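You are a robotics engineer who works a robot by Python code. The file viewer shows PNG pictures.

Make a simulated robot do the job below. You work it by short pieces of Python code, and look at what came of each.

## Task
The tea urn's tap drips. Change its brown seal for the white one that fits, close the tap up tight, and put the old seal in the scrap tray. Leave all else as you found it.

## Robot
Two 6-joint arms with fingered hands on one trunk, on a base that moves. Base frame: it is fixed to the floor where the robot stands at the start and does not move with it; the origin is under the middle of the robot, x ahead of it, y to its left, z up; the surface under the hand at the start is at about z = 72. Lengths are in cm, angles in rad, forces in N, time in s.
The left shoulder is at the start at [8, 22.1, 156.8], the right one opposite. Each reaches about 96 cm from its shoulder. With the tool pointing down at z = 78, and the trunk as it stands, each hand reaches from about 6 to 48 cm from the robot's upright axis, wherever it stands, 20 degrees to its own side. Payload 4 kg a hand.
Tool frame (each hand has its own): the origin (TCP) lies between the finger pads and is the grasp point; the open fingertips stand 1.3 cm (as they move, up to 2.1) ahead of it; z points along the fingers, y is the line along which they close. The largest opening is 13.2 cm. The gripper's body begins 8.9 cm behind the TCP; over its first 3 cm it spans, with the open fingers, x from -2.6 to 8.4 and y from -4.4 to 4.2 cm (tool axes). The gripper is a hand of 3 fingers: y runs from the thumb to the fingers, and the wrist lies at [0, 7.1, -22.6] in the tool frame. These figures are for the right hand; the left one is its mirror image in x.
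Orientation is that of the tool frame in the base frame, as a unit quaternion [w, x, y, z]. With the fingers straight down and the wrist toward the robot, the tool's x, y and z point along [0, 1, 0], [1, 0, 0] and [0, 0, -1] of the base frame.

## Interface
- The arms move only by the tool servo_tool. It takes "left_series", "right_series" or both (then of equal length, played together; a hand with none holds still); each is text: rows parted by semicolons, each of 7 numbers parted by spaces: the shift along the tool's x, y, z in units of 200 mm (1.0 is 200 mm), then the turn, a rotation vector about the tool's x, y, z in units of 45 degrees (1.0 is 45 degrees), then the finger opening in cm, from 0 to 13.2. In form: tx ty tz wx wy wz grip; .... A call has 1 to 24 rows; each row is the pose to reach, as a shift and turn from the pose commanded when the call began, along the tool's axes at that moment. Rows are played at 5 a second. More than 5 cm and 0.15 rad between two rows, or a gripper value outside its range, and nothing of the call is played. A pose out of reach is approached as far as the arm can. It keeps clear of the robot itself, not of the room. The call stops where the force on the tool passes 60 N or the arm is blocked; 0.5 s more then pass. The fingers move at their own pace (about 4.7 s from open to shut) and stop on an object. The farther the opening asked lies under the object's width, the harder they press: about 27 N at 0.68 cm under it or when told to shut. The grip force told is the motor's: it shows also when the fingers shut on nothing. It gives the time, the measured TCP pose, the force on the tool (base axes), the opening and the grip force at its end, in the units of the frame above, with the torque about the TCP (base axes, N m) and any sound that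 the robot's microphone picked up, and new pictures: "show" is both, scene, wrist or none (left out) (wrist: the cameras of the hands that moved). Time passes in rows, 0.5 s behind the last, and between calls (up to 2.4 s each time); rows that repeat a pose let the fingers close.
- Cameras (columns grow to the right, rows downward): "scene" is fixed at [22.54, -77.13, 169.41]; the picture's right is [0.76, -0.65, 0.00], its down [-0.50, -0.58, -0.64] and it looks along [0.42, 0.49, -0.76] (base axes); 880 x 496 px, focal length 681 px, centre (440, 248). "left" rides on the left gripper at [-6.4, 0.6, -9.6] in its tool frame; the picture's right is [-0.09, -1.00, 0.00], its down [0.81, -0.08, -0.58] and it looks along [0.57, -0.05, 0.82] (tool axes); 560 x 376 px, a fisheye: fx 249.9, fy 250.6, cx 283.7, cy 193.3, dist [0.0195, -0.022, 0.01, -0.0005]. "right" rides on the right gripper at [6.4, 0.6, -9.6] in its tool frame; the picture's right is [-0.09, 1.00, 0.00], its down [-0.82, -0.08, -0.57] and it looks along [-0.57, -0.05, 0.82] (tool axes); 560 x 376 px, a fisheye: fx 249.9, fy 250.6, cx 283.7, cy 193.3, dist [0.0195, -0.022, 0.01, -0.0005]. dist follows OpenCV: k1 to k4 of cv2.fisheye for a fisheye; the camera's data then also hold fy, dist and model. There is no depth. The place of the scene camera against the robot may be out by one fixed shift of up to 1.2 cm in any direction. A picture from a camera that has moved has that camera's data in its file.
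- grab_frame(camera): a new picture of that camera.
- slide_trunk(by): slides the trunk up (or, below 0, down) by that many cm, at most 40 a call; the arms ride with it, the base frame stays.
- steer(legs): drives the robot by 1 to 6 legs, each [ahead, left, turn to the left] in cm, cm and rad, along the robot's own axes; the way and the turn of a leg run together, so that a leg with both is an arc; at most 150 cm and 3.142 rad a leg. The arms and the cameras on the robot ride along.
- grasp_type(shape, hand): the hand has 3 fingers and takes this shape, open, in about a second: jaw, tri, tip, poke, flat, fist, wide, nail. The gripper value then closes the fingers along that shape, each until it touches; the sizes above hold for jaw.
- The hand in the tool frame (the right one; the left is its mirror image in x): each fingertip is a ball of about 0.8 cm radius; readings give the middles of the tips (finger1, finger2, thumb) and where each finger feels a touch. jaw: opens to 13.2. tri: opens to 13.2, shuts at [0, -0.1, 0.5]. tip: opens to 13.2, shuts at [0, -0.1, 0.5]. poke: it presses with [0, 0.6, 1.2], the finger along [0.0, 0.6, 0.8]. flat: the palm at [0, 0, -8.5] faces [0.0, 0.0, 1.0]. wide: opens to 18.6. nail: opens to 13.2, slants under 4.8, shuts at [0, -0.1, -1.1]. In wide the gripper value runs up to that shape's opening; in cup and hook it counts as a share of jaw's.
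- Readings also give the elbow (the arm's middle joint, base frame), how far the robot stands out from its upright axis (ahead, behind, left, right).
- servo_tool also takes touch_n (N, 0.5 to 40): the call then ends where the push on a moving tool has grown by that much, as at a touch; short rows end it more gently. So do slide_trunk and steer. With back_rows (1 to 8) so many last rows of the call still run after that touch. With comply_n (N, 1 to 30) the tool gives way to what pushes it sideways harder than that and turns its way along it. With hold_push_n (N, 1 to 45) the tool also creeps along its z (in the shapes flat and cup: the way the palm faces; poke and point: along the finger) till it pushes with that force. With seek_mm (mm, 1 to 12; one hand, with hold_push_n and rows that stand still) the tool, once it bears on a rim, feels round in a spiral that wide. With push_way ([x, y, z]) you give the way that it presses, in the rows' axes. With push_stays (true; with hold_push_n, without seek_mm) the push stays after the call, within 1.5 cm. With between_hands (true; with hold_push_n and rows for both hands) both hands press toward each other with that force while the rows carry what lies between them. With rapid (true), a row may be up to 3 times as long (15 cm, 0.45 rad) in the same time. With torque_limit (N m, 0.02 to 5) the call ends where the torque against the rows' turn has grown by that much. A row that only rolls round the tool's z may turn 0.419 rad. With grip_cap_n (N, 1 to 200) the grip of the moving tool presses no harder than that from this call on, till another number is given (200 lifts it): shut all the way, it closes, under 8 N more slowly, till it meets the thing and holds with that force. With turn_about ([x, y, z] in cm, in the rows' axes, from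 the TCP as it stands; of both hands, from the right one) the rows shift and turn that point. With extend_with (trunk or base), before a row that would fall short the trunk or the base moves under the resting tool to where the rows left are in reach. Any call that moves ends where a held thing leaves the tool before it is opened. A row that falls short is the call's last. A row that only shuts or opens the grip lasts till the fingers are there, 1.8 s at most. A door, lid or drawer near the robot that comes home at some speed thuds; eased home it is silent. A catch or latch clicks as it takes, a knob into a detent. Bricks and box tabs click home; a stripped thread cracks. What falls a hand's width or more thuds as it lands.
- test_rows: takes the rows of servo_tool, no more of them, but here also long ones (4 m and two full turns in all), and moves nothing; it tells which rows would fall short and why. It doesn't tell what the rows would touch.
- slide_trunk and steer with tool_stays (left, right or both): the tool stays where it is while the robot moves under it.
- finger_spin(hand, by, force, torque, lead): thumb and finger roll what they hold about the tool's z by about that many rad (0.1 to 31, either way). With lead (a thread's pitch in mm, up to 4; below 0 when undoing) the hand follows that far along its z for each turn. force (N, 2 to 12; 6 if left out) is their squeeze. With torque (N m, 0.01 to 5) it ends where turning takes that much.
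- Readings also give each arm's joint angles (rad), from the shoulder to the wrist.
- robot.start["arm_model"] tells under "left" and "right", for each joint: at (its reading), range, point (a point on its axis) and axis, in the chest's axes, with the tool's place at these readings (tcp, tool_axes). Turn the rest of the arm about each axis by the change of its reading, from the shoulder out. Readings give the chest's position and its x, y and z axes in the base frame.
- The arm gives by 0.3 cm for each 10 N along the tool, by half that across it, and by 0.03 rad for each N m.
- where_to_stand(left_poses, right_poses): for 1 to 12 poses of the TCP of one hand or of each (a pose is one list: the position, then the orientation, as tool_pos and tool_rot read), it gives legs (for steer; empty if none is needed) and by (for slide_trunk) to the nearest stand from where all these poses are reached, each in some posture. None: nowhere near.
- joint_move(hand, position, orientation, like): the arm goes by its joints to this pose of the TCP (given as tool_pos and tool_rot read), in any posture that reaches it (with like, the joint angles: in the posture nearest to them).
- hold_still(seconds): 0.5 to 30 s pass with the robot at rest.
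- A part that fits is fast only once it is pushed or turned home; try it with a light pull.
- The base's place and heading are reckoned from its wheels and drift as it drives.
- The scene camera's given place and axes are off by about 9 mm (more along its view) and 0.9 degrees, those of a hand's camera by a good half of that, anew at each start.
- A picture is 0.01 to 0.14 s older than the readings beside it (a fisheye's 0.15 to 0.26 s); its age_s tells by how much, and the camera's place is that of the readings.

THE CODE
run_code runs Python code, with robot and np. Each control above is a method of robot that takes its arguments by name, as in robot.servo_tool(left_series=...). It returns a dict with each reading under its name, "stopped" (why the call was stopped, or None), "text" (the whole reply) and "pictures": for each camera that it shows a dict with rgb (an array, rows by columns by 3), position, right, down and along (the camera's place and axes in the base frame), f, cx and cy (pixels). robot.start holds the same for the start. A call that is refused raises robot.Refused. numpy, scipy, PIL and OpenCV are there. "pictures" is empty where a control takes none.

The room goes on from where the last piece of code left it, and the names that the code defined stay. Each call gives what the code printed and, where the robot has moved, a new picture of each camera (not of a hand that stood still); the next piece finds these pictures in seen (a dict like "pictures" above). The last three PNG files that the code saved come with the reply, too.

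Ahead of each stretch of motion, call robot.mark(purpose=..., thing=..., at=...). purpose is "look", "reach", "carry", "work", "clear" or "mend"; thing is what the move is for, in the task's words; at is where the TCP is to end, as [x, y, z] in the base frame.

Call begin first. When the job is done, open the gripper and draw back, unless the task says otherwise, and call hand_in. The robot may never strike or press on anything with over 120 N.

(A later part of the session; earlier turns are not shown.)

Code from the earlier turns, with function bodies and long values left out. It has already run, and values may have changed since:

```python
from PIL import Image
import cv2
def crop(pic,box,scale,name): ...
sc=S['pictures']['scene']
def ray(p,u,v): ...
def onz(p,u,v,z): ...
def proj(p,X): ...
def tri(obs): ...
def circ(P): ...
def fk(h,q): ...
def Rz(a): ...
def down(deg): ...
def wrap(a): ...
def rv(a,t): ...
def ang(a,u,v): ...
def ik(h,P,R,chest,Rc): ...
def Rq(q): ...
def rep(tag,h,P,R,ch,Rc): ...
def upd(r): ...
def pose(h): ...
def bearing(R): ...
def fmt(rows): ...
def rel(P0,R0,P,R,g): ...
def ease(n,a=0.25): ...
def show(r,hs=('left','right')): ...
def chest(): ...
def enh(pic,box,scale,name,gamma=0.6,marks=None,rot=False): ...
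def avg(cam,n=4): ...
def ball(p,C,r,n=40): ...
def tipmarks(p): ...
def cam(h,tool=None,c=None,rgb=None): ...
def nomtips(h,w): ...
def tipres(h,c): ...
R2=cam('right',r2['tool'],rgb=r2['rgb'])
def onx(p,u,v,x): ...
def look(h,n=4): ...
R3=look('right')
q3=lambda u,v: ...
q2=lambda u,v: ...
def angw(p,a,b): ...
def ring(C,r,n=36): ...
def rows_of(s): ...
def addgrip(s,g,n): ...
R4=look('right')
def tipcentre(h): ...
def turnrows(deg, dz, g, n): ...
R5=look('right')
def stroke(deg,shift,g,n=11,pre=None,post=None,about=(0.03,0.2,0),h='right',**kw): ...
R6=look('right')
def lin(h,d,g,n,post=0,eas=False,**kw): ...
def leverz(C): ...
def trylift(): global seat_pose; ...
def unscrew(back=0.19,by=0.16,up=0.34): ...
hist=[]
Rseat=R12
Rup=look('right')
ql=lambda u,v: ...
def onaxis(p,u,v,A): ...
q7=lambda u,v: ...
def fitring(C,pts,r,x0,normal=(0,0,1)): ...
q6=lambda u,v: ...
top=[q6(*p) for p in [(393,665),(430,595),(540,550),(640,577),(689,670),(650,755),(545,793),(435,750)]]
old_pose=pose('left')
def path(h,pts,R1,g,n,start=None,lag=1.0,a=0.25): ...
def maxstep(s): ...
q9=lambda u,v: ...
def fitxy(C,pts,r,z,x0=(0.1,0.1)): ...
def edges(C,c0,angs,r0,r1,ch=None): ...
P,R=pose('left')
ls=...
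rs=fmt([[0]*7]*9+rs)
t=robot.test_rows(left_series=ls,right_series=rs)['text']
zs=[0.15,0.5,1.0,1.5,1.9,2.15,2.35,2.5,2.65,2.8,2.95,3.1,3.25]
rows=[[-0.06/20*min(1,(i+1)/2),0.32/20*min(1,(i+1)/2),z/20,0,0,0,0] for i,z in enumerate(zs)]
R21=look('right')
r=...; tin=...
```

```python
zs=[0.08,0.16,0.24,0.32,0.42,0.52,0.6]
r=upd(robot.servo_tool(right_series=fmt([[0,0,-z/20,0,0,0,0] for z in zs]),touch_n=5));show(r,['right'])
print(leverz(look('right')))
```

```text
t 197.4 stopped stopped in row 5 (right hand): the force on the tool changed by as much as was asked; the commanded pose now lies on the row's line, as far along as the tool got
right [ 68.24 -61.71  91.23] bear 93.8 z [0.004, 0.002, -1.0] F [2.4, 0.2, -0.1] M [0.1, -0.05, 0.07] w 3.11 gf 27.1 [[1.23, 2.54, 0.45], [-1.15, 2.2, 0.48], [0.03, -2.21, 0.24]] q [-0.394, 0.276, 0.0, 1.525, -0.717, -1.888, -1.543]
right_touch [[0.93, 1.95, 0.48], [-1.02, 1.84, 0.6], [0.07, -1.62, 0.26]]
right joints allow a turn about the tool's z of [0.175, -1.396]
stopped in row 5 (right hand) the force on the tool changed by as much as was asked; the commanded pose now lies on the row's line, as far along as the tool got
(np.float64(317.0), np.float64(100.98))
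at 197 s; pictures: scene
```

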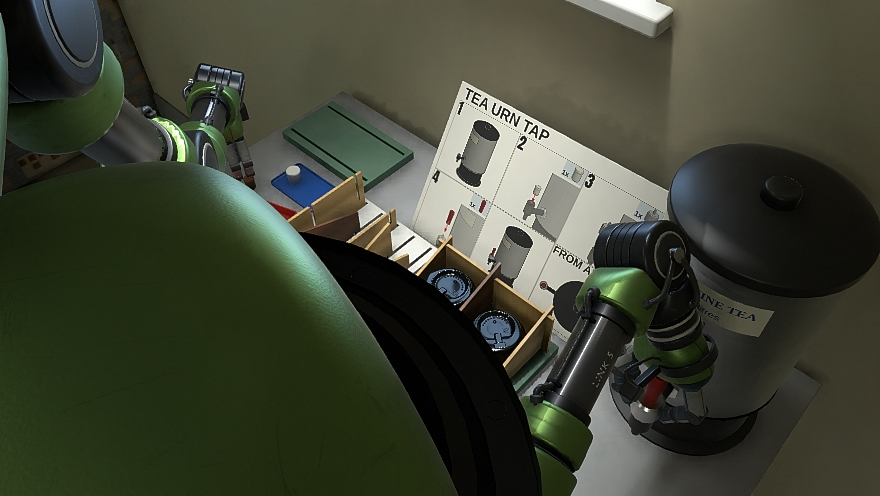

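```python
def screw(dx=0,dy=0,dz=0.0,lim=0.3):
    r=stroke(80,[dx,0.14+dy,dz],4.6,pre=4.6,post=[0],about=(0.05,0.23,0))
    if r['stopped']: return r
    return stroke(-80,[0,-0.14,-0.04],0,post=[0,0],torque_limit=lim,about=(0.05,0.23,0))
import io,contextlib
def quiet(f,*a,**k):
    b=io.StringIO()
    with contextlib.redirect_stdout(b): r=f(*a,**k)
    print('\n'.join(l[:150] for l in b.getvalue().splitlines() if not l.startswith(('left_','right_touch','right joints'))));return r
for i in range(5):
    r=quiet(screw,dy=0.04 if i==0 else 0,dz=0.08 if i==0 else 0);tin+=80
    Rb=look('right');print('IN',tin,leverz(Rb))
    if r['stopped'] or np.linalg.norm(r['right_mean force'])>9: break
enh(Rb,(180,90,380,376),3,'a.png')
```

```text
t 202.7 stopped None
right [ 68.49 -61.13  91.39] bear 173.7 z [-0.003, -0.003, -1.0] F [1.1, 1.4, 0.2] M [0.05, 0.07, 0.01] w 3.22 gf 24.7 [[1.14, 2.59, 0.52], [-1.15, 2.
centre [0.25 0.27] 2.49 [ 68.2  -61.35  91.39]
t 205.5 stopped None
right [ 68.44 -61.79  91.47] bear 93.6 z [-0.002, -0.002, -1.0] F [5.9, -1.6, 0.0] M [0.13, 0.01, 0.04] w 3.21 gf 26.9 [[1.21, 2.53, 0.52], [-1.17, 2.
right_mean force [4.74, -1.49, 0.11]
centre [0.26 0.25] 2.47 [ 68.16 -61.56  91.47]
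IN 240 (np.float64(311.9), np.float64(101.03))
t 211.3 stopped None
right [ 68.5  -61.3   91.34] bear 173.5 z [-0.001, 0.004, -1.0] F [1.4, -0.3, -0.4] M [0.02, 0.04, -0.01] w 2.99 gf 26.9 [[1.21, 2.53, 0.52], [-1.17, 
centre [0.25 0.34] 2.39 [ 68.14 -61.51  91.34]
t 214.1 stopped None
right [ 68.35 -61.64  91.22] bear 93.8 z [-0.002, -0.0, -1.0] F [1.7, -2.5, 0.4] M [0.1, 0.03, 0.03] w 3.0 gf 27.2 [[1.22, 2.39, 0.45], [-1.17, 2.26, 
right_mean force [2.4, -3.53, -0.27]
centre [0.14 0.19] 2.45 [ 68.2  -61.46  91.22]
IN 320 (np.float64(314.1), np.float64(100.8))
t 219.0 stopped None
right [ 68.37 -61.22  91.3 ] bear 173.5 z [0.001, -0.001, -1.0] F [-0.3, 1.2, 0.0] M [0.01, 0.09, 0.05] w 3.24 gf 18.5 [[1.24, 2.42, 0.52], [-1.17, 2.
centre [0.18 0.19] 2.47 [ 68.16 -61.37  91.3 ]
t 221.7 stopped None
right [ 68.33 -61.65  91.2 ] bear 93.6 z [0.002, 0.002, -1.0] F [1.7, 3.8, 1.3] M [0.08, -0.01, 0.02] w 3.22 gf 27.1 [[1.24, 2.42, 0.52], [-1.17, 2.26
right_mean force [1.23, 3.43, -0.37]
centre [0.18 0.23] 2.44 [ 68.14 -61.44  91.2 ]
IN 400 (np.float64(314.0), np.float64(100.79))
t 227.1 stopped None
right [ 68.5  -61.27  91.4 ] bear 173.4 z [-0.001, -0.001, -1.0] F [2.9, 1.2, 0.4] M [0.06, 0.09, -0.05] w 3.22 gf 27.0 [[1.24, 2.42, 0.52], [-1.19, 2
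centre [0.05 0.26] 2.47 [ 68.24 -61.29  91.4 ]
t 229.8 stopped None
right [ 68.22 -61.71  91.16] bear 93.9 z [-0.006, -0.0, -1.0] F [2.4, -1.5, 0.0] M [0.1, 0.01, 0.03] w 3.22 gf 27.0 [[1.21, 2.36, 0.48], [-1.22, 2.26,
right_mean force [2.1, -1.22, -0.34]
centre [0.08 0.21] 2.42 [ 68.12 -61.5   91.16]
IN 480 (np.float64(311.9), np.float64(100.64))
t 234.8 stopped None
right [ 68.35 -61.26  91.33] bear 173.4 z [-0.001, 0.001, -1.0] F [-0.4, -0.9, 0.4] M [0.0, 0.06, 0.03] w 3.1 gf 18.4 [[1.21, 2.36, 0.48], [-1.15, 2.1
centre [0.18 0.16] 2.43 [ 68.17 -61.42  91.33]
t 237.6 stopped None
right [ 68.25 -61.62  91.37] bear 93.4 z [-0.002, 0.004, -1.0] F [0.7, 3.0, 0.0] M [0.08, -0.02, 0.02] w 3.11 gf 27.4 [[1.21, 2.32, 0.58], [-1.15, 2.1
right_mean force [1.05, 2.89, 0.2]
centre [0.15 0.15] 2.42 [ 68.1  -61.48  91.37]
IN 560 (np.float64(310.8), np.float64(100.85))
at 238 s; pictures: scene, a.png
```

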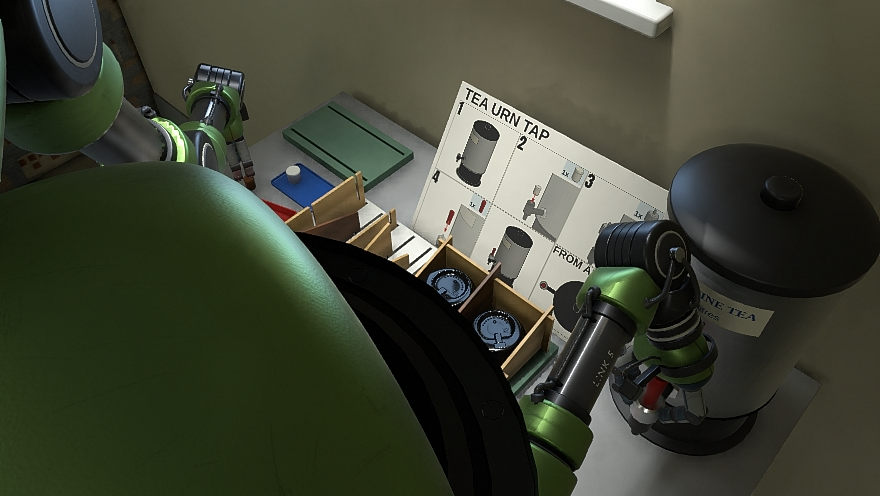

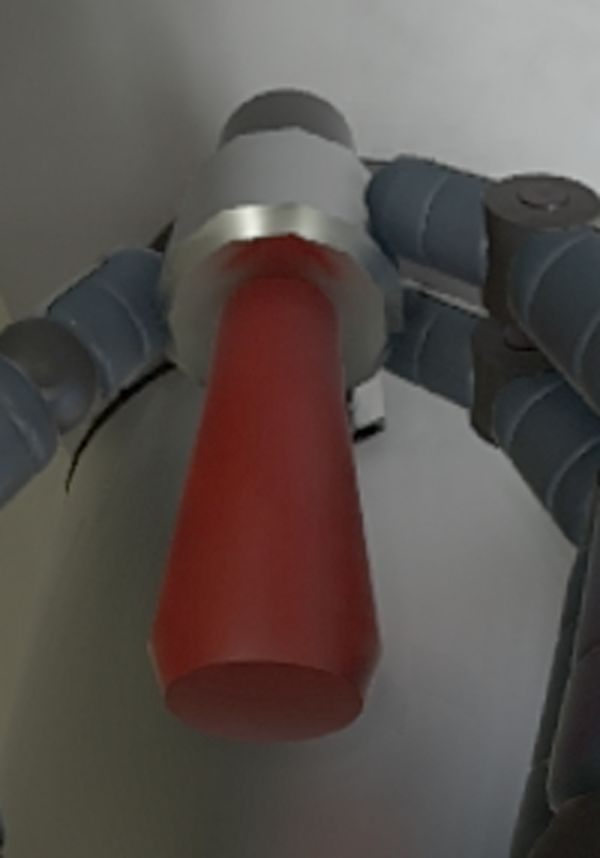

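```python
for i in range(5):
    r=quiet(screw,dz=-0.1 if i==0 else -0.01);tin+=80
    Rb=look('right');print('IN',tin,leverz(Rb))
    if r['stopped'] or np.linalg.norm(r['right_mean force'])>9 or r['right_moment'][2]>0.15: break
enh(Rb,(180,90,380,376),3,'a.png')
```

```text
t 242.5 stopped None
right [ 68.42 -61.23  91.07] bear 173.5 z [0.003, -0.0, -1.0] F [0.7, 1.2, 0.2] M [-0.02, 0.07, -0.01] w 3.21 gf 26.8 [[1.19, 2.46, 0.46], [-1.25, 2.3
centre [0.09 0.24] 2.47 [ 68.17 -61.3   91.07]
t 245.4 stopped None
right [ 68.35 -61.74  91.05] bear 93.7 z [-0.002, -0.0, -1.0] F [4.5, 1.9, 0.1] M [0.08, -0.01, 0.03] w 3.21 gf 27.1 [[1.19, 2.46, 0.46], [-1.25, 2.32
right_mean force [4.81, 2.28, 0.21]
centre [0.09 0.24] 2.47 [ 68.24 -61.5   91.05]
IN 640 (np.float64(314.2), np.float64(100.61))
t 251.1 stopped None
right [ 68.56 -61.15  91.06] bear 173.4 z [-0.007, -0.001, -1.0] F [1.5, 0.6, -0.3] M [-0.01, 0.1, -0.02] w 3.16 gf 23.0 [[1.19, 2.46, 0.46], [-1.25, 
centre [0.09 0.24] 2.47 [ 68.31 -61.21  91.06]
t 253.8 stopped None
right [ 68.29 -61.66  91.1 ] bear 93.7 z [0.006, -0.002, -1.0] F [3.6, -2.0, -0.5] M [0.08, 0.02, 0.05] w 3.12 gf 27.5 [[1.19, 2.46, 0.46], [-1.25, 2.
right_mean force [3.9, -1.47, -0.08]
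centre [0.09 0.24] 2.47 [ 68.18 -61.42  91.1 ]
IN 720 (np.float64(316.0), np.float64(100.72))
t 259.6 stopped None
right [ 68.38 -61.37  91.22] bear 173.5 z [-0.003, 0.0, -1.0] F [1.1, 0.8, 0.6] M [0.02, 0.05, 0.01] w 3.21 gf 18.9 [[1.24, 2.68, 0.49], [-1.2, 2.41, 
centre [0.26 0.39] 2.49 [ 67.96 -61.58  91.22]
t 262.4 stopped None
right [ 68.26 -61.6   90.99] bear 93.4 z [0.002, -0.002, -1.0] F [4.1, -1.2, 0.0] M [0.1, -0.02, -0.01] w 3.17 gf 26.7 [[1.2, 2.66, 0.44], [-1.23, 2.3
right_mean force [3.89, -1.95, 0.09]
centre [0.27 0.37] 2.47 [ 67.97 -61.24  90.99]
IN 800 (np.float64(312.9), np.float64(100.58))
t 267.9 stopped None
right [ 68.42 -61.04  90.86] bear 173.7 z [0.003, -0.0, -1.0] F [0.7, 2.2, 0.4] M [0.0, 0.03, 0.02] w 3.14 gf 22.8 [[1.15, 2.56, 0.49], [-1.23, 2.34, 
centre [0.16 0.3 ] 2.47 [ 68.11 -61.17  90.86]
t 270.8 stopped None
right [ 68.47 -61.69  90.89] bear 93.6 z [0.006, 0.0, -1.0] F [5.9, -0.8, -0.6] M [0.07, -0.03, 0.05] w 3.14 gf 27.5 [[1.15, 2.56, 0.49], [-1.16, 2.22
right_mean force [5.48, -0.01, -0.16]
centre [0.31 0.24] 2.46 [ 68.14 -61.47  90.89]
IN 880 (np.float64(318.0), np.float64(100.65))
t 276.6 stopped None
right [ 68.38 -61.11  91.03] bear 173.4 z [0.001, 0.001, -1.0] F [1.3, -0.1, -0.3] M [0.01, 0.06, -0.02] w 3.11 gf 26.8 [[1.15, 2.56, 0.49], [-1.16, 2
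centre [0.31 0.24] 2.46 [ 68.1  -61.39  91.03]
t 279.4 stopped None
right [ 68.29 -61.65  90.91] bear 93.6 z [0.004, 0.004, -1.0] F [4.8, 1.6, 0.2] M [0.08, -0.02, 0.02] w 3.04 gf 27.4 [[1.15, 2.56, 0.49], [-1.16, 2.22
right_mean force [4.2, 1.14, 0.21]
centre [0.31 0.24] 2.46 [ 67.96 -61.43  90.91]
IN 960 (np.float64(315.9), np.float64(100.61))
at 279 s; pictures: scene, right, a.png
```

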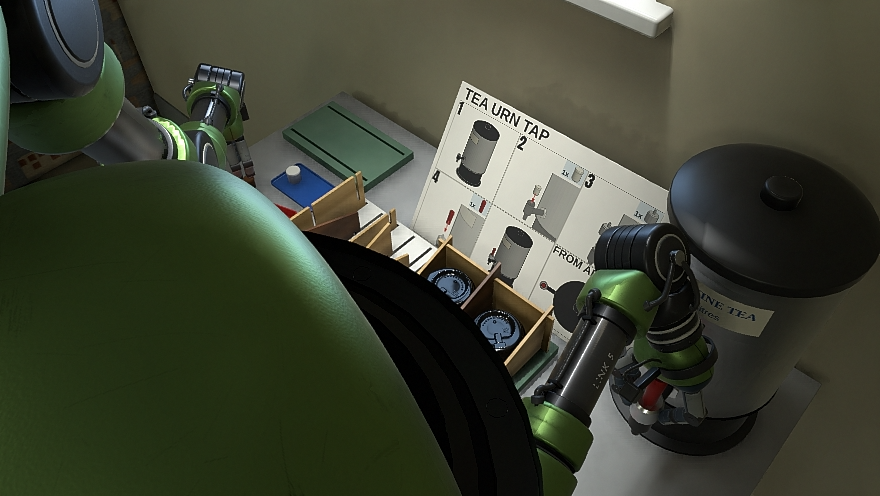

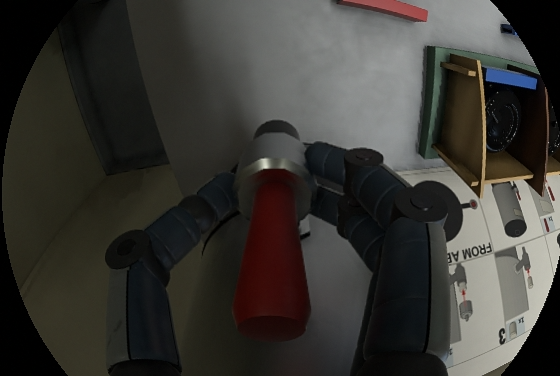

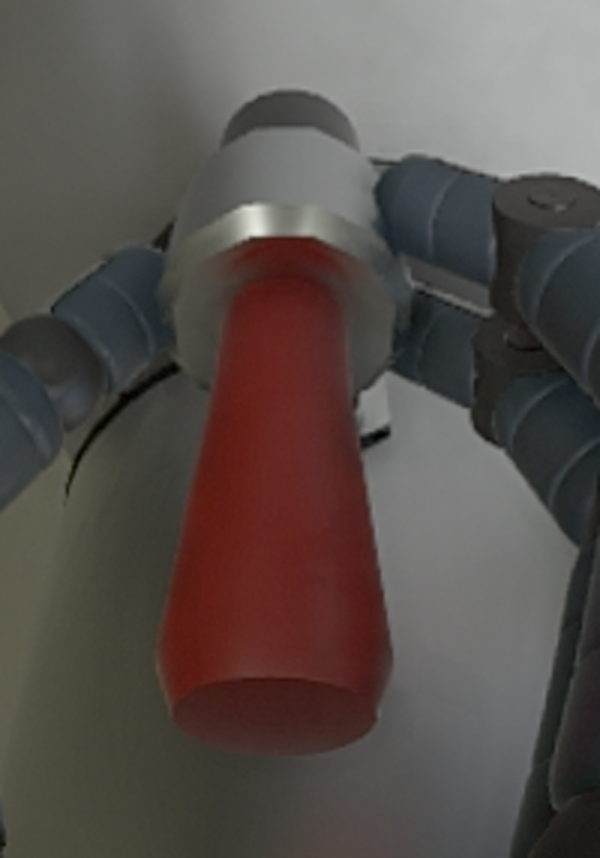

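```python
AB=(0.08,0.24,0)
for i in range(2):
    r=quiet(stroke,80,[0 if i==0 else -0.06,0.12,-0.02],4.6,pre=4.6,post=[0],about=AB)
    b0=bearing(pose('right')[1]);Rc0=look('right')
    r=stroke(-80,[0.06,-0.12,-0.04],0,n=16 if i==0 else 22,post=[0,0],torque_limit=0.25,about=AB)
    tin+=b0-bearing(pose('right')[1])
    Rb=look('right');print('IN',tin,leverz(Rb))
    if r['stopped'] or np.linalg.norm(r['right_mean force'])>9 or r['right_moment'][2]>0.12: break
enh(np.hstack([C['rgb'][90:350,210:350] for C in (R4,Rc0,Rb)]),(0,0,420,260),3,'a.png')
```

```text
t 285.1 stopped None
right [ 68.25 -61.22  90.82] bear 173.5 z [-0.001, 0.001, -1.0] F [-0.5, 1.5, 0.6] M [0.01, 0.08, 0.04] w 3.08 gf 22.9 [[1.15, 2.56, 0.49], [-1.24, 2.
centre [0.19 0.27] 2.48 [ 67.96 -61.38  90.82]
t 288.8 stopped None
right [ 68.36 -61.72  90.78] bear 93.3 z [-0.002, -0.0, -1.0] F [1.4, 2.2, 0.1] M [0.08, 0.03, 0.04] w 3.08 gf 27.3 [[1.15, 2.56, 0.49], [-1.12, 2.25, 0.52], [0.07, -2.21, 0.36]] q [-0.393, 0.281, 0.0, 1.508, -0.714, -1.883, -1.532]
left_mean force [-0.57, 0.21, 0.26]
right_mean force [2.16, 1.39, -0.11]
right_touch [[0.84, 2.13, 0.51], [-0.91, 1.78, 0.52], [0.02, -1.65, 0.22]]
right joints allow a turn about the tool's z of [0.175, -1.396]
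centre [0.31 0.24] 2.46 [ 68.04 -61.5   90.78]
IN 1040.192330196965 (np.float64(313.0), np.float64(100.39))
t 293.9 stopped None
right [ 68.39 -61.17  90.8 ] bear 173.5 z [-0.001, -0.001, -1.0] F [0.1, 1.2, 0.5] M [-0.02, 0.15, 0.06] w 3.2 gf 19.2 [[1.15, 2.56, 0.49], [-1.2, 2.3
centre [0.18 0.24] 2.51 [ 68.13 -61.32  90.8 ]
t 298.9 stopped stopped in row 21 (right hand): the torque grew by the amount asked; the commanded pose is now the measured one
right [ 68.33 -61.64  90.78] bear 97.2 z [0.004, 0.002, -1.0] F [0.0, 1.1, -0.2] M [0.13, 0.04, 0.14] w 3.26 gf 26.8 [[1.15, 2.41, 0.51], [-1.21, 2.15, 0.47], [0.0, -2.26, 0.34]] q [-0.396, 0.267, 0.0, 1.522, -0.716, -1.841, -1.581]
right_touch [[1.01, 2.0, 0.5], [-0.76, 1.87, 0.47], [0.14, -1.68, 0.32]]
right joints allow a turn about the tool's z of [0.175, -1.396]
stopped in row 21 (right hand) the torque grew by the amount asked; the commanded pose is now the measured one
centre [0.2  0.17] 2.44 [ 68.11 -61.5   90.78]
IN 1116.4824115928993 (np.float64(316.0), np.float64(100.44))
at 299 s; pictures: scene, right, a.png
```

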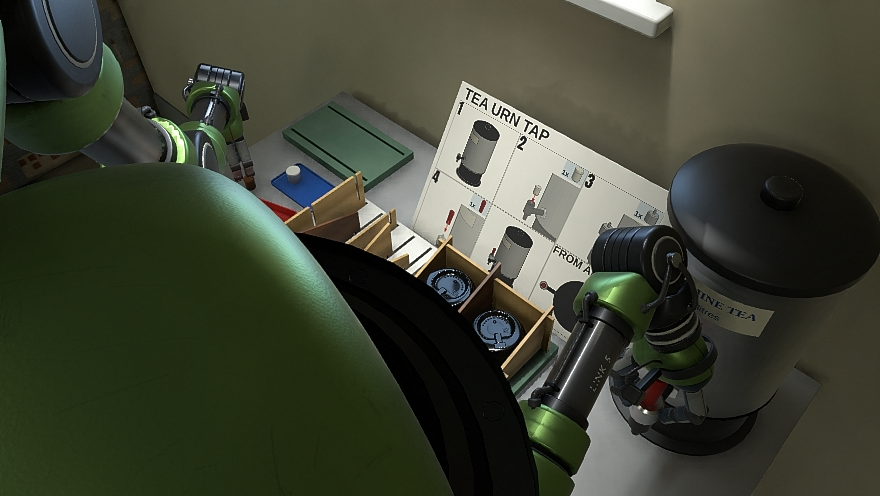

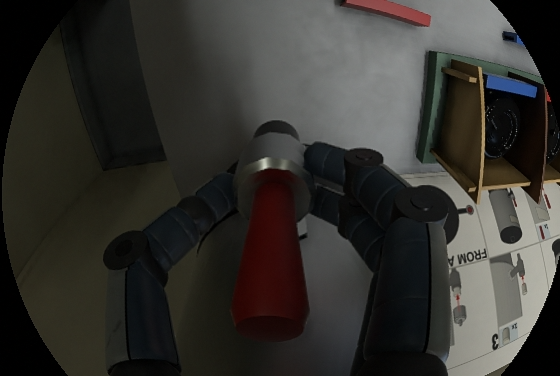

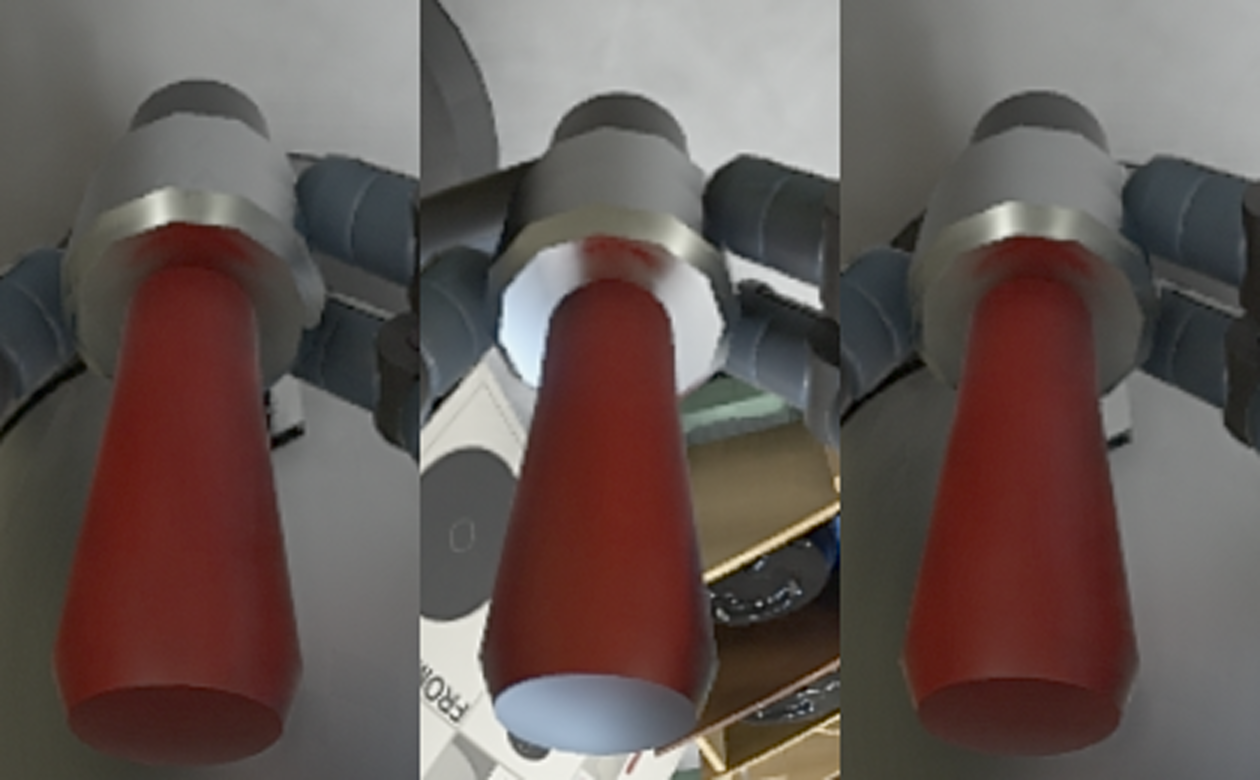

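```python
Rt0=Rb;b0=bearing(pose('right')[1])
r=stroke(-5,[0,0,0],0,n=7,post=[0,0],torque_limit=0.4,about=(0.12,0.2,0))
tin+=b0-bearing(pose('right')[1]);print(tin,[l for l in r['text'].splitlines() if 'sound' in l or 'hear' in l])
Rt1=look('right')
enh(np.hstack([C['rgb'][110:240,220:335] for C in (Rc0,Rt0,Rt1)]),(0,0,345,130),5,'a.png')
```

```text
t 300.7 stopped None
right [ 68.33 -61.66  90.86] bear 92.6 z [0.002, 0.008, -1.0] F [2.5, -0.2, 0.4] M [0.11, 0.05, 0.33] w 3.24 gf 27.0 [[1.15, 2.41, 0.51], [-1.22, 2.29, 0.53], [0.0, -2.26, 0.34]] q [-0.393, 0.279, 0.0, 1.508, -0.71, -1.888, -1.517]
left_mean force [0.08, 0.2, 0.06]
right_mean force [3.17, -0.76, 0.04]
right_touch [[1.01, 1.9, 0.46], [-0.73, 1.9, 0.5], [0.12, -1.7, 0.3]]
right joints allow a turn about the tool's z of [0.175, -1.571]
centre [0.07 0.2 ] 2.46 [ 68.25 -61.47  90.86]
1121.0711289178157 []
at 301 s; pictures: scene, right, a.png
```

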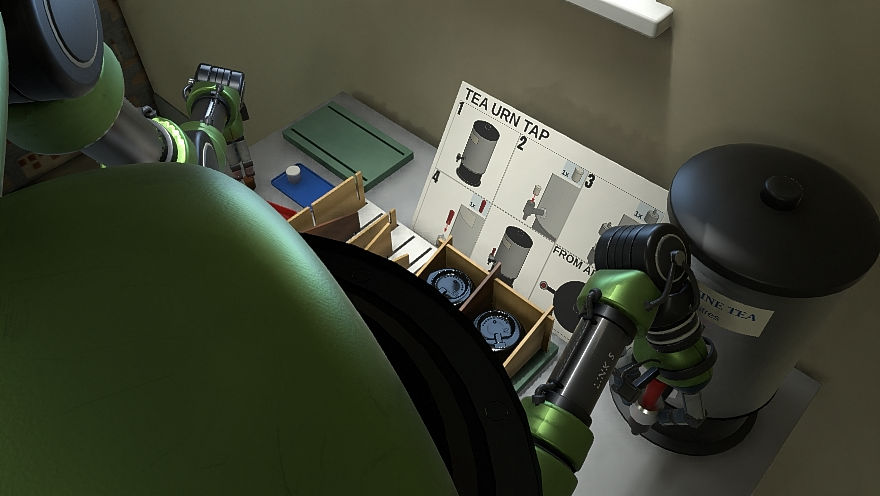

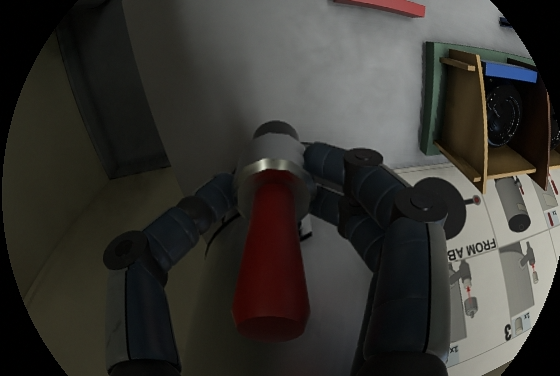

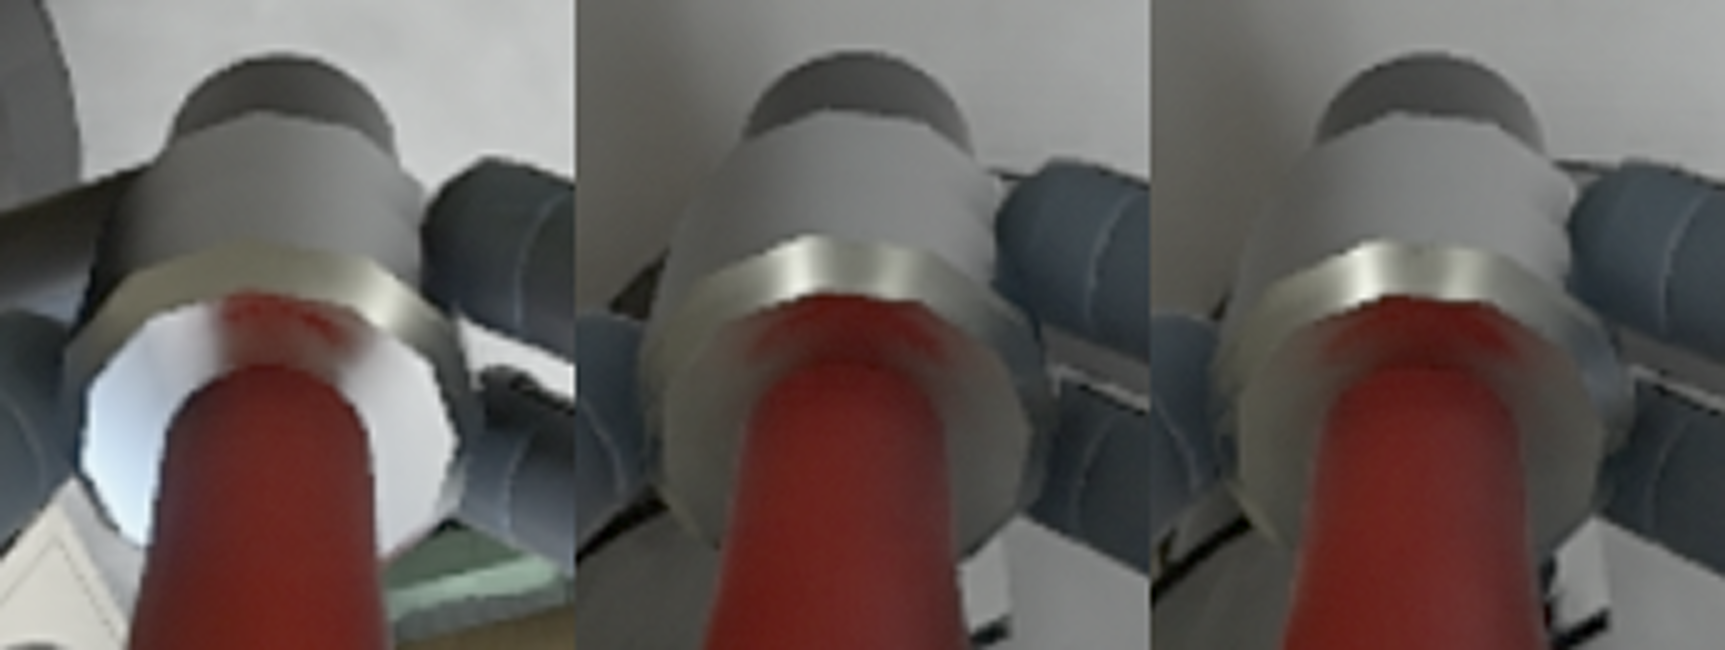

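```python
from scipy.ndimage import map_coordinates
def topview(C,z,cx,cy,half=2.4,n=480):
    g=np.linspace(-half,half,n);X,Yg=np.meshgrid(g,g)
    uv=proj(C,np.c_[cx-Yg.ravel(),cy-X.ravel(),np.full(n*n,z)])
    a=np.stack([map_coordinates(C['rgb'][...,k],[uv[:,1]-.5,uv[:,0]-.5],order=3) for k in range(3)],-1).reshape(n,n,3)
    a=(255*(np.clip(a,0,255)/255)**0.6).astype(np.uint8).copy()
    cv2.line(a,(n//2,0),(n//2,n),(0,255,0),1);return a
Image.fromarray(np.hstack([topview(C,91.8,68.2,-61.4) for C in (R3,R4,Rt1)])).save('a.png')
enh(np.hstack([C['rgb'][110:240,220:335] for C in (R4,R5,Rt1)]),(0,0,345,130),5,'b.png')
print([leverz(C) for C in (R4,R5,R6,Rt0,Rt1)])
```

```text
[(np.float64(318.8), np.float64(100.49)), (np.float64(318.1), np.float64(100.4)), (np.float64(316.9), np.float64(100.47)), (np.float64(316.0), np.float64(100.44)), (np.float64(316.0), np.float64(100.47))]
at 301 s; pictures: a.png, b.png
```

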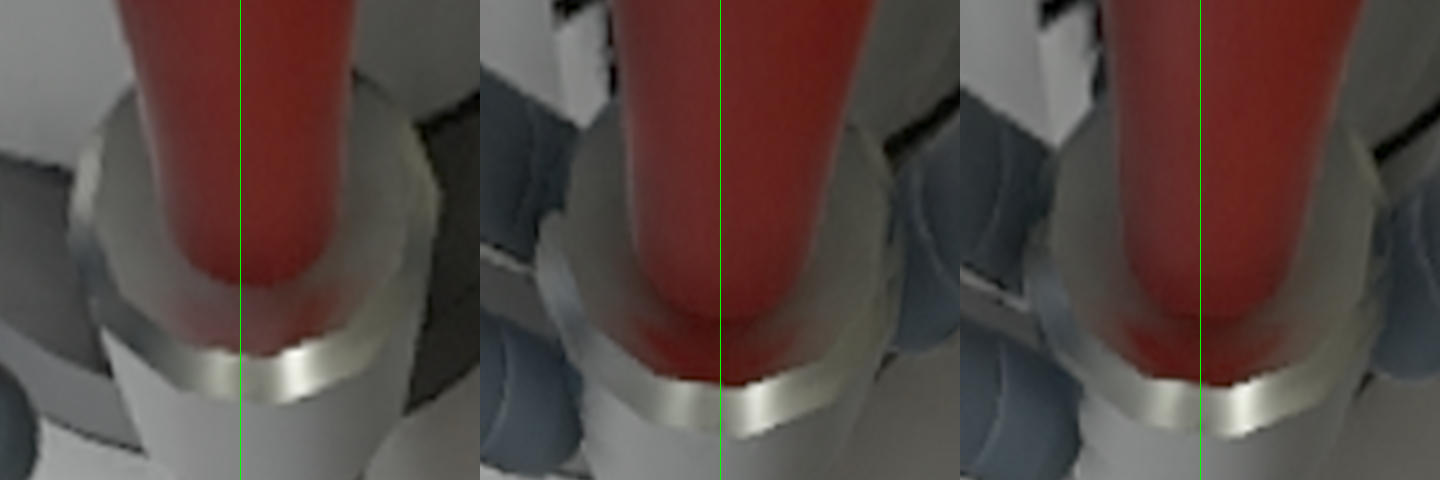

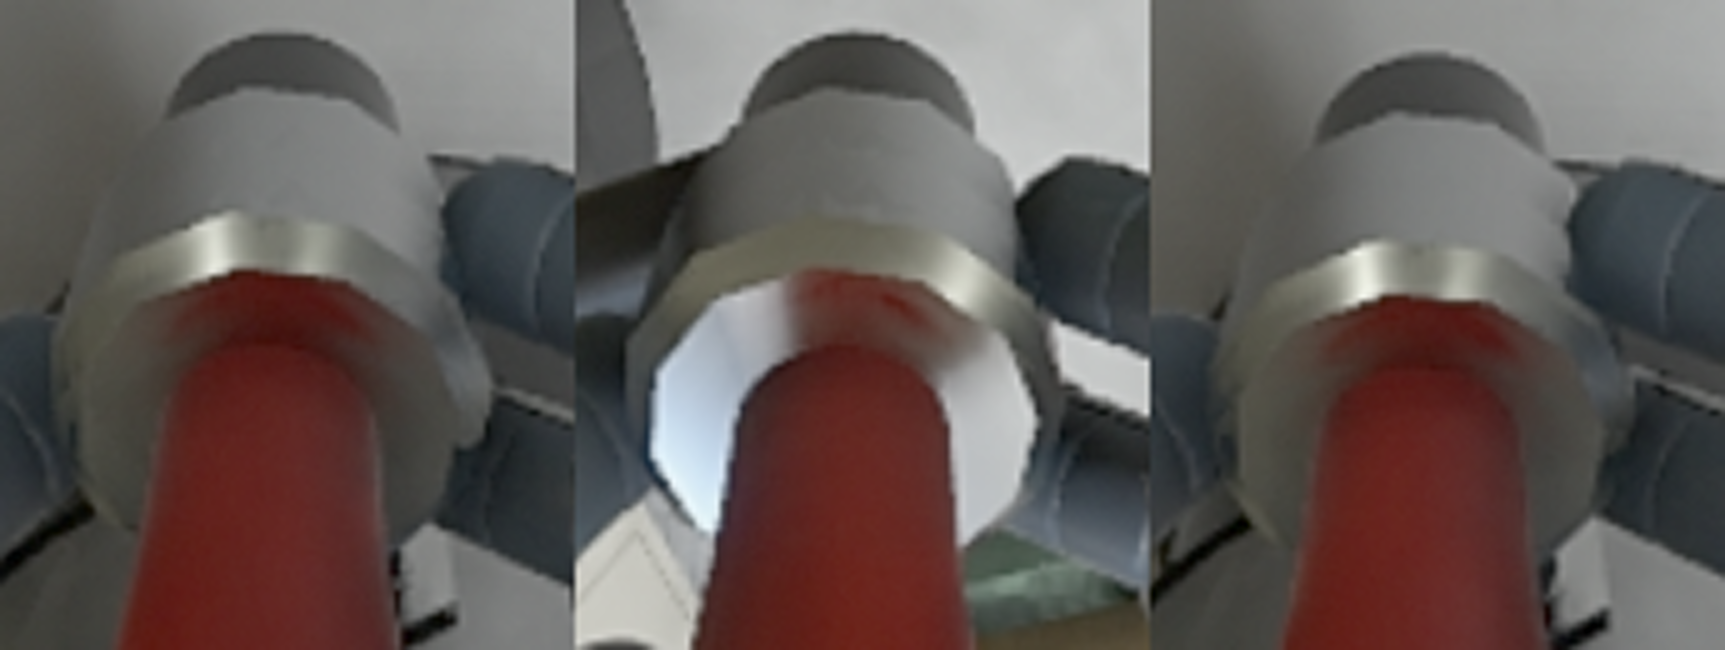

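```python
L18=look('left')
pts=edges(L18,(295.5,161.5),[-20,0,25,55,90,125,155,180,200],12,24)
xo,e=fitring(L18,pts,1.02,[57.9,25.3,75]);print(xo,e,old_pose[0]+old_pose[1]@[0.08,0.15,-0.37])
enh(L18,(250,110,340,200),8,'b.png',marks=pts)
P,R=pose('right');PL,RLl=pose('left')
G=(xo+old_pose[0]+old_pose[1]@[0.08,0.15,-0.37])/2-RLl@[0.04,0.18,-0.37];print(G)
robot.mark(purpose='clear',thing="tap's bonnet",at=[56,-63,93])
r=upd(robot.servo_tool(right_series=fmt([[0]*6+[6.0]])));show(r,['right'])
rs=path('right',[P+[-3.5,-0.1,0.7],[56,-63,93]],down(108),6.5,10,lag=0.8);ls=path('left',[G+[-0.1,0,1.6],G],None,3.2,10)
t=robot.test_rows(left_series=ls,right_series=rs)['text'];print(t)
if 'every row' in t and np.linalg.norm(G-old_pose[0])<0.7:
    robot.mark(purpose='reach',thing='old brown seal',at=G.tolist())
    r=upd(robot.servo_tool(left_series=ls,right_series=rs));show(r)
    L19=look('left');enh(L19,(200,80,380,230),6,'a.png',marks=top)
```

```text
[57.45 25.32 75.53] 0.03028923457464905 [57.91 25.35 75.02]
[57.69 25.52 74.91]
t 301.9 stopped None
right [ 68.16 -61.57  90.83] bear 92.1 z [0.002, 0.004, -1.0] F [1.2, -0.1, 0.9] M [-0.03, 0.0, -0.03] w 5.97 gf 0.0 [[1.18, 3.79, 0.54], [-1.15, 3.74, 0.47], [-0.03, -3.88, 0.35]] q [-0.394, 0.279, 0.0, 1.506, -0.712, -1.895, -1.508]
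left_mean force [0.36, 0.07, 0.17]
right_mean force [1.3, -0.16, -0.27]
right joints allow a turn about the tool's z of [0.175, -1.571]
every row is in reach
left fingertips at the last pose, as now bent (base frame): [[56.0, 23.5, 74.4], [58.3, 22.8, 74.4], [58.4, 28.1, 74.5]]
right fingertips at the last pose, as now bent (base frame): [[53.9, -59.7, 92.4], [56.1, -59.0, 92.4], [57.3, -66.7, 92.5]]
t 304.4 stopped None
left [57.68 25.48 74.82] bear -104.7 z [-0.002, 0.0, -1.0] F [-0.2, 0.2, -0.3] M [-0.01, 0.0, -0.02] w 3.18 gf 0.1 [[-1.28, 2.27, 0.54], [1.06, 2.43, 0.56], [0.0, -2.51, 0.35]] q [1.068, 0.553, 0.0, 0.597, -0.45, -0.525, -2.477]
right [ 56.22 -62.85  92.97] bear 107.5 z [0.005, -0.003, -1.0] F [-0.5, 0.2, -1.1] M [0.04, 0.01, 0.0] w 6.4 gf 0.1 [[1.21, 3.98, 0.48], [-1.25, 3.99, 0.45], [-0.04, -4.1, 0.37]] q [-0.468, -0.068, 0.0, 1.993, -0.742, -1.873, -1.758]
left joints allow a turn about the tool's z of [0.175, -0.349]
right joints allow a turn about the tool's z of [0.175, -1.222]
at 304 s; pictures: scene, right, left, b.png, a.png
```

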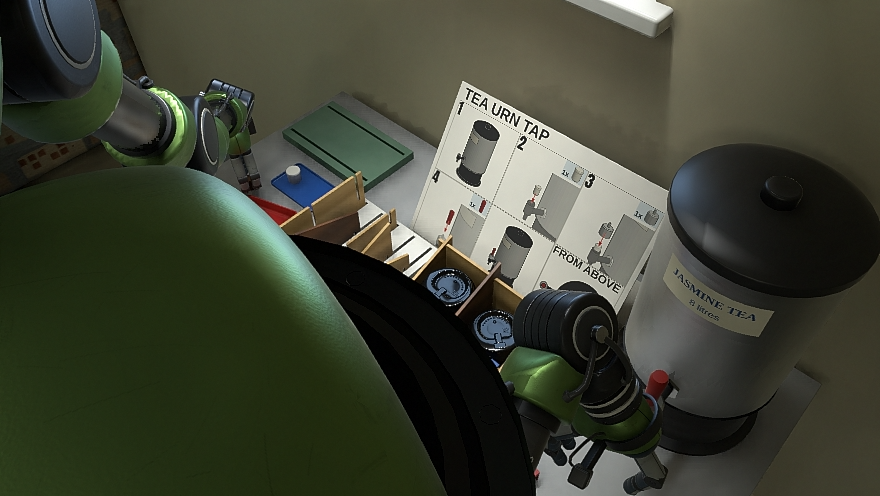

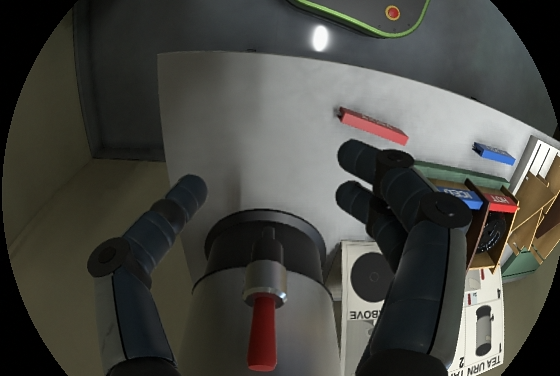

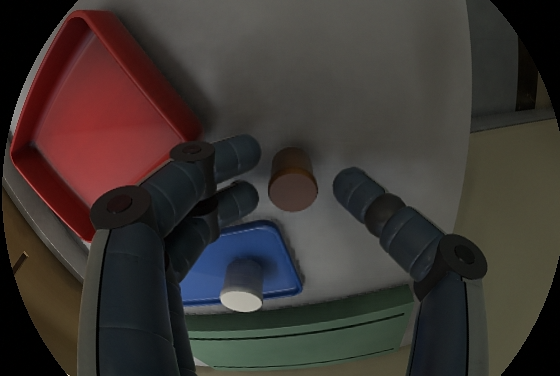

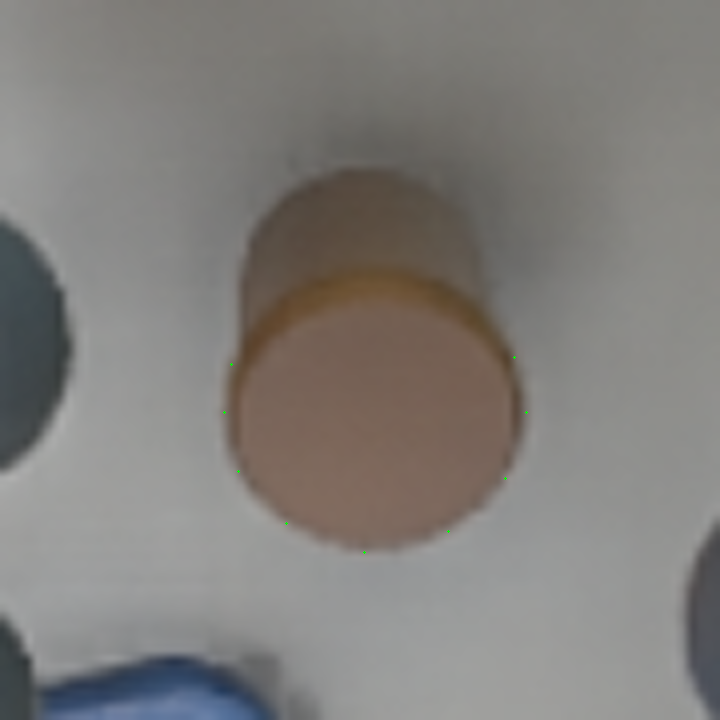

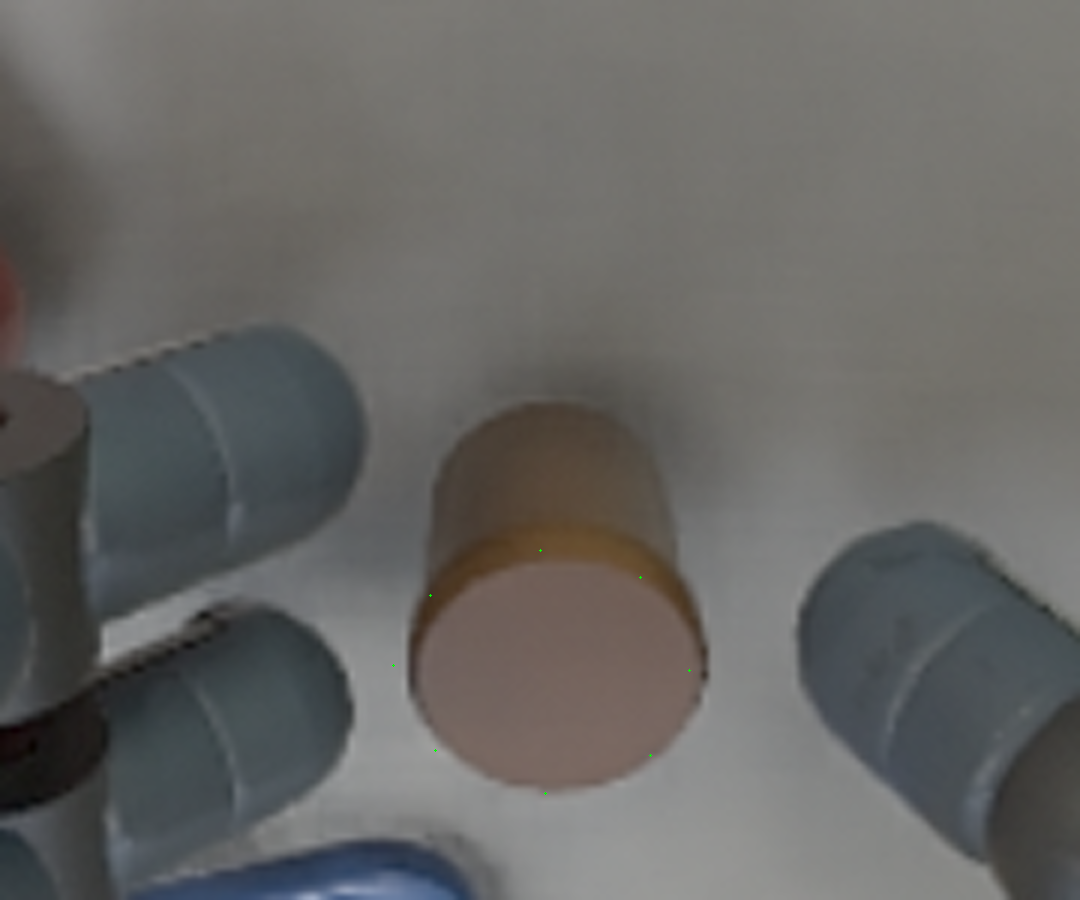

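```python
row=[0,-0.1/20,0,0,0,0]
r=upd(robot.servo_tool(left_series=fmt([row+[2.8],row+[0],row+[0]]),grip_cap_n=12));show(r,['left'])
if 0.9<r['left_gripper_width']<1.7 and r['left_grip_force']>5:
    P,R=pose('left')
    robot.mark(purpose='carry',thing='old seal (into the scrap tray)',at=[53.9,14.6,75.0])
    r=upd(robot.servo_tool(left_series=path('left',[P+[0,0,2.5],[56.7,22.5,79.2],[54.5,16.2,79],[53.9,14.6,76.1]],down(-97),0,12)));show(r,['left'])
    r=lin('left',[0,0,-1.8],0,9,touch_n=2.5)
    L20=look('left');enh(L20,(100,20,460,320),3,'a.png',gamma=0.8)
```

```text
t 306.9 stopped None
left [57.75 25.58 74.86] bear -104.7 z [-0.002, 0.0, -1.0] F [0.5, -0.2, 0.4] M [-0.01, 0.03, 0.03] w 1.21 gf 8.2 [[-1.17, 0.65, 0.46], [1.13, 1.39, 0.54], [-0.04, -1.64, 0.34]] q [1.07, 0.562, 0.0, 0.585, -0.454, -0.52, -2.473]
left_mean force [0.04, -0.16, -0.1]
left_touch [[-0.56, 0.47, 0.49], [0.78, 0.9, 0.54], [0.2, -0.93, 0.36]]
right_mean force [-0.52, 0.11, 0.06]
left joints allow a turn about the tool's z of [0.175, -0.349]
t 309.8 stopped None
left [54.1 14.7 76.1] bear -97.0 z [0.002, -0.0, -1.0] F [0.0, 0.0, -0.3] M [0.01, 0.01, 0.0] w 1.22 gf 8.2 [[-1.17, 0.65, 0.46], [1.13, 1.39, 0.54], [-0.04, -1.64, 0.34]] q [0.974, 0.143, 0.0, 1.257, -0.482, -0.845, -2.346]
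left_touch [[-0.59, 0.52, 0.47], [0.85, 0.88, 0.55], [0.14, -0.96, 0.29]]
left joints allow a turn about the tool's z of [0.349, -5.585]
t 311.9 stopped stopped in row 8 (left hand): the force on the tool changed by as much as was asked; the commanded pose now lies on the row's line, as far along as the tool got
left [54.05 14.74 75.27] bear -97.0 z [0.002, -0.0, -1.0] F [0.6, -0.2, 1.4] M [0.02, -0.01, -0.01] w 1.24 gf 10.8 [[-1.16, 0.56, 0.46], [1.22, 1.35, 0.41], [-0.04, -1.64, 0.34]] q [0.974, 0.152, 0.0, 1.218, -0.496, -0.819, -2.327]
left_touch [[-0.63, 0.31, 0.54], [0.85, 0.89, 0.37], [0.19, -0.94, 0.32]]
left joints allow a turn about the tool's z of [0.349, -2.094]
stopped in row 8 (left hand) the force on the tool changed by as much as was asked; the commanded pose now lies on the row's line, as far along as the tool got
at 312 s; pictures: scene, left, a.png
```

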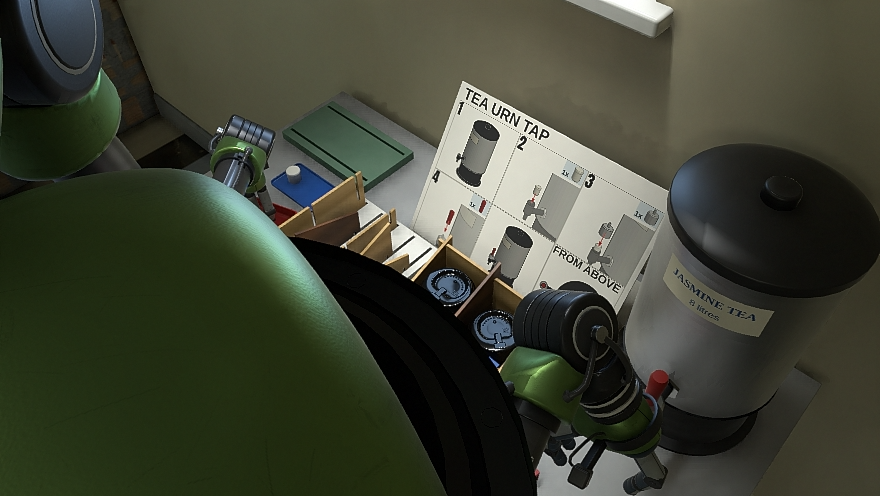

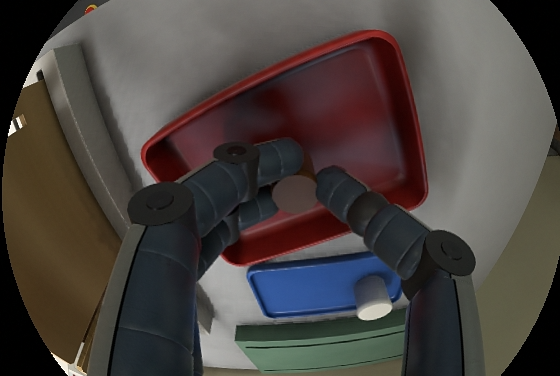

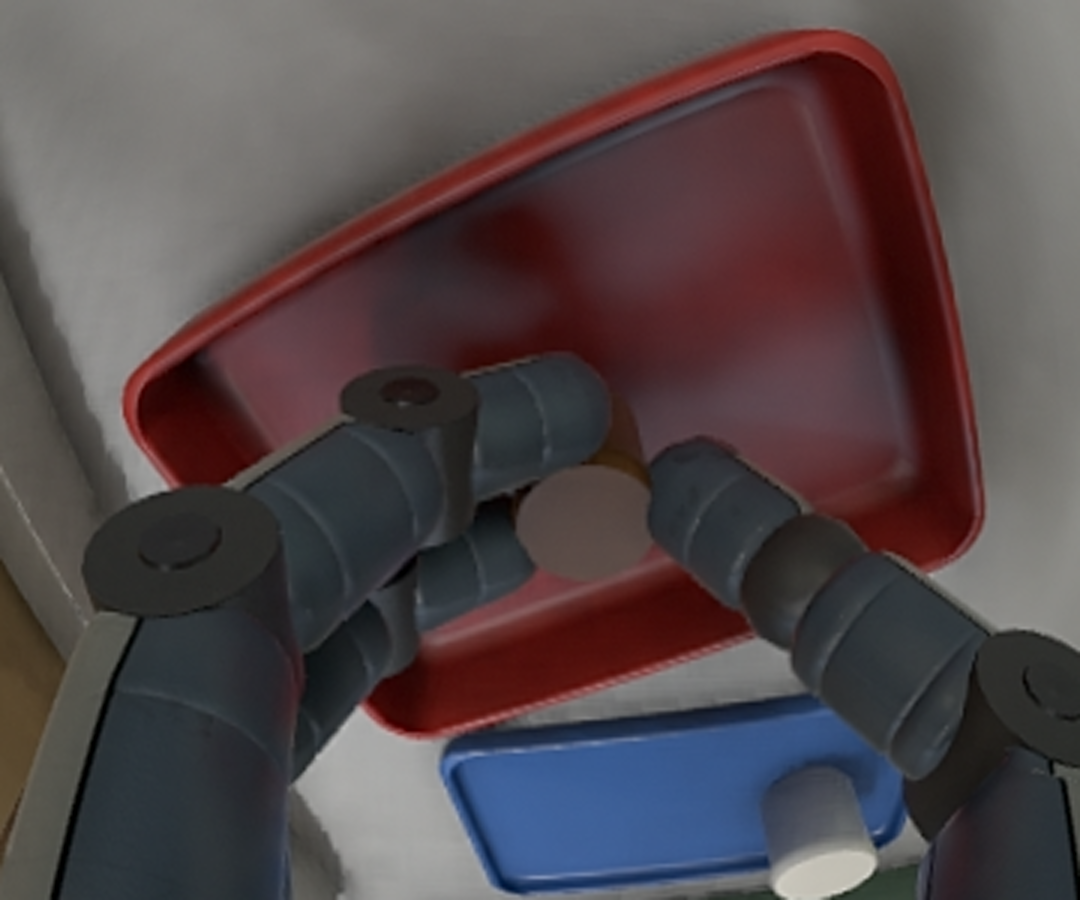

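```python
P,R=pose('left')
robot.mark(purpose='clear',thing='old seal',at=[48,12,93])
ls=fmt([[0]*6+[3.6]]+rows_of(path('left',[P+[0,0,4],[48,12,93]],None,[3.6]*3+[6.5]*7,10)))
t=robot.test_rows(left_series=ls)['text'];print(t)
if 'every row' in t:
    r=upd(robot.servo_tool(left_series=ls));show(r)
scf=avg('scene');Rf=look('right')
enh(np.hstack([R2['rgb'][200:376,200:290],Rf['rgb'][200:376,222:312]]),(0,0,180,176),6,'a.png')
Image.fromarray(np.clip(np.abs(scf['rgb']-sc['rgb'].astype(float))*3,0,255).astype(np.uint8)).resize((1408,794)).save('b.png')
```

```text
every row is in reach
left fingertips at the last pose, as now bent (base frame): [[46.6, 11.5, 92.4], [48.9, 10.5, 92.4], [48.1, 13.5, 92.5]]
t 315.4 stopped None
left [47.92 12.14 92.86] bear -97.0 z [0.002, -0.0, -1.0] F [-0.2, -0.3, 0.0] M [0.01, -0.02, 0.0] w 6.44 gf 0.0 [[-1.16, 4.06, 0.52], [1.2, 3.93, 0.45], [-0.01, -4.12, 0.32]] q [1.058, -0.024, 0.0, 1.944, -0.319, -1.295, -2.662]
right [ 56.21 -62.86  92.96] bear 107.5 z [0.005, -0.003, -1.0] F [-0.1, 0.1, 0.3] M [0.01, -0.03, 0.02] w 6.4 gf 0.1 [[1.21, 3.98, 0.48], [-1.25, 3.99, 0.45], [-0.04, -4.1, 0.37]] q [-0.468, -0.066, 0.0, 1.99, -0.742, -1.874, -1.758]
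left joints allow a turn about the tool's z of [0.175, -1.222]
at 315 s; pictures: scene, left, a.png, b.png
```

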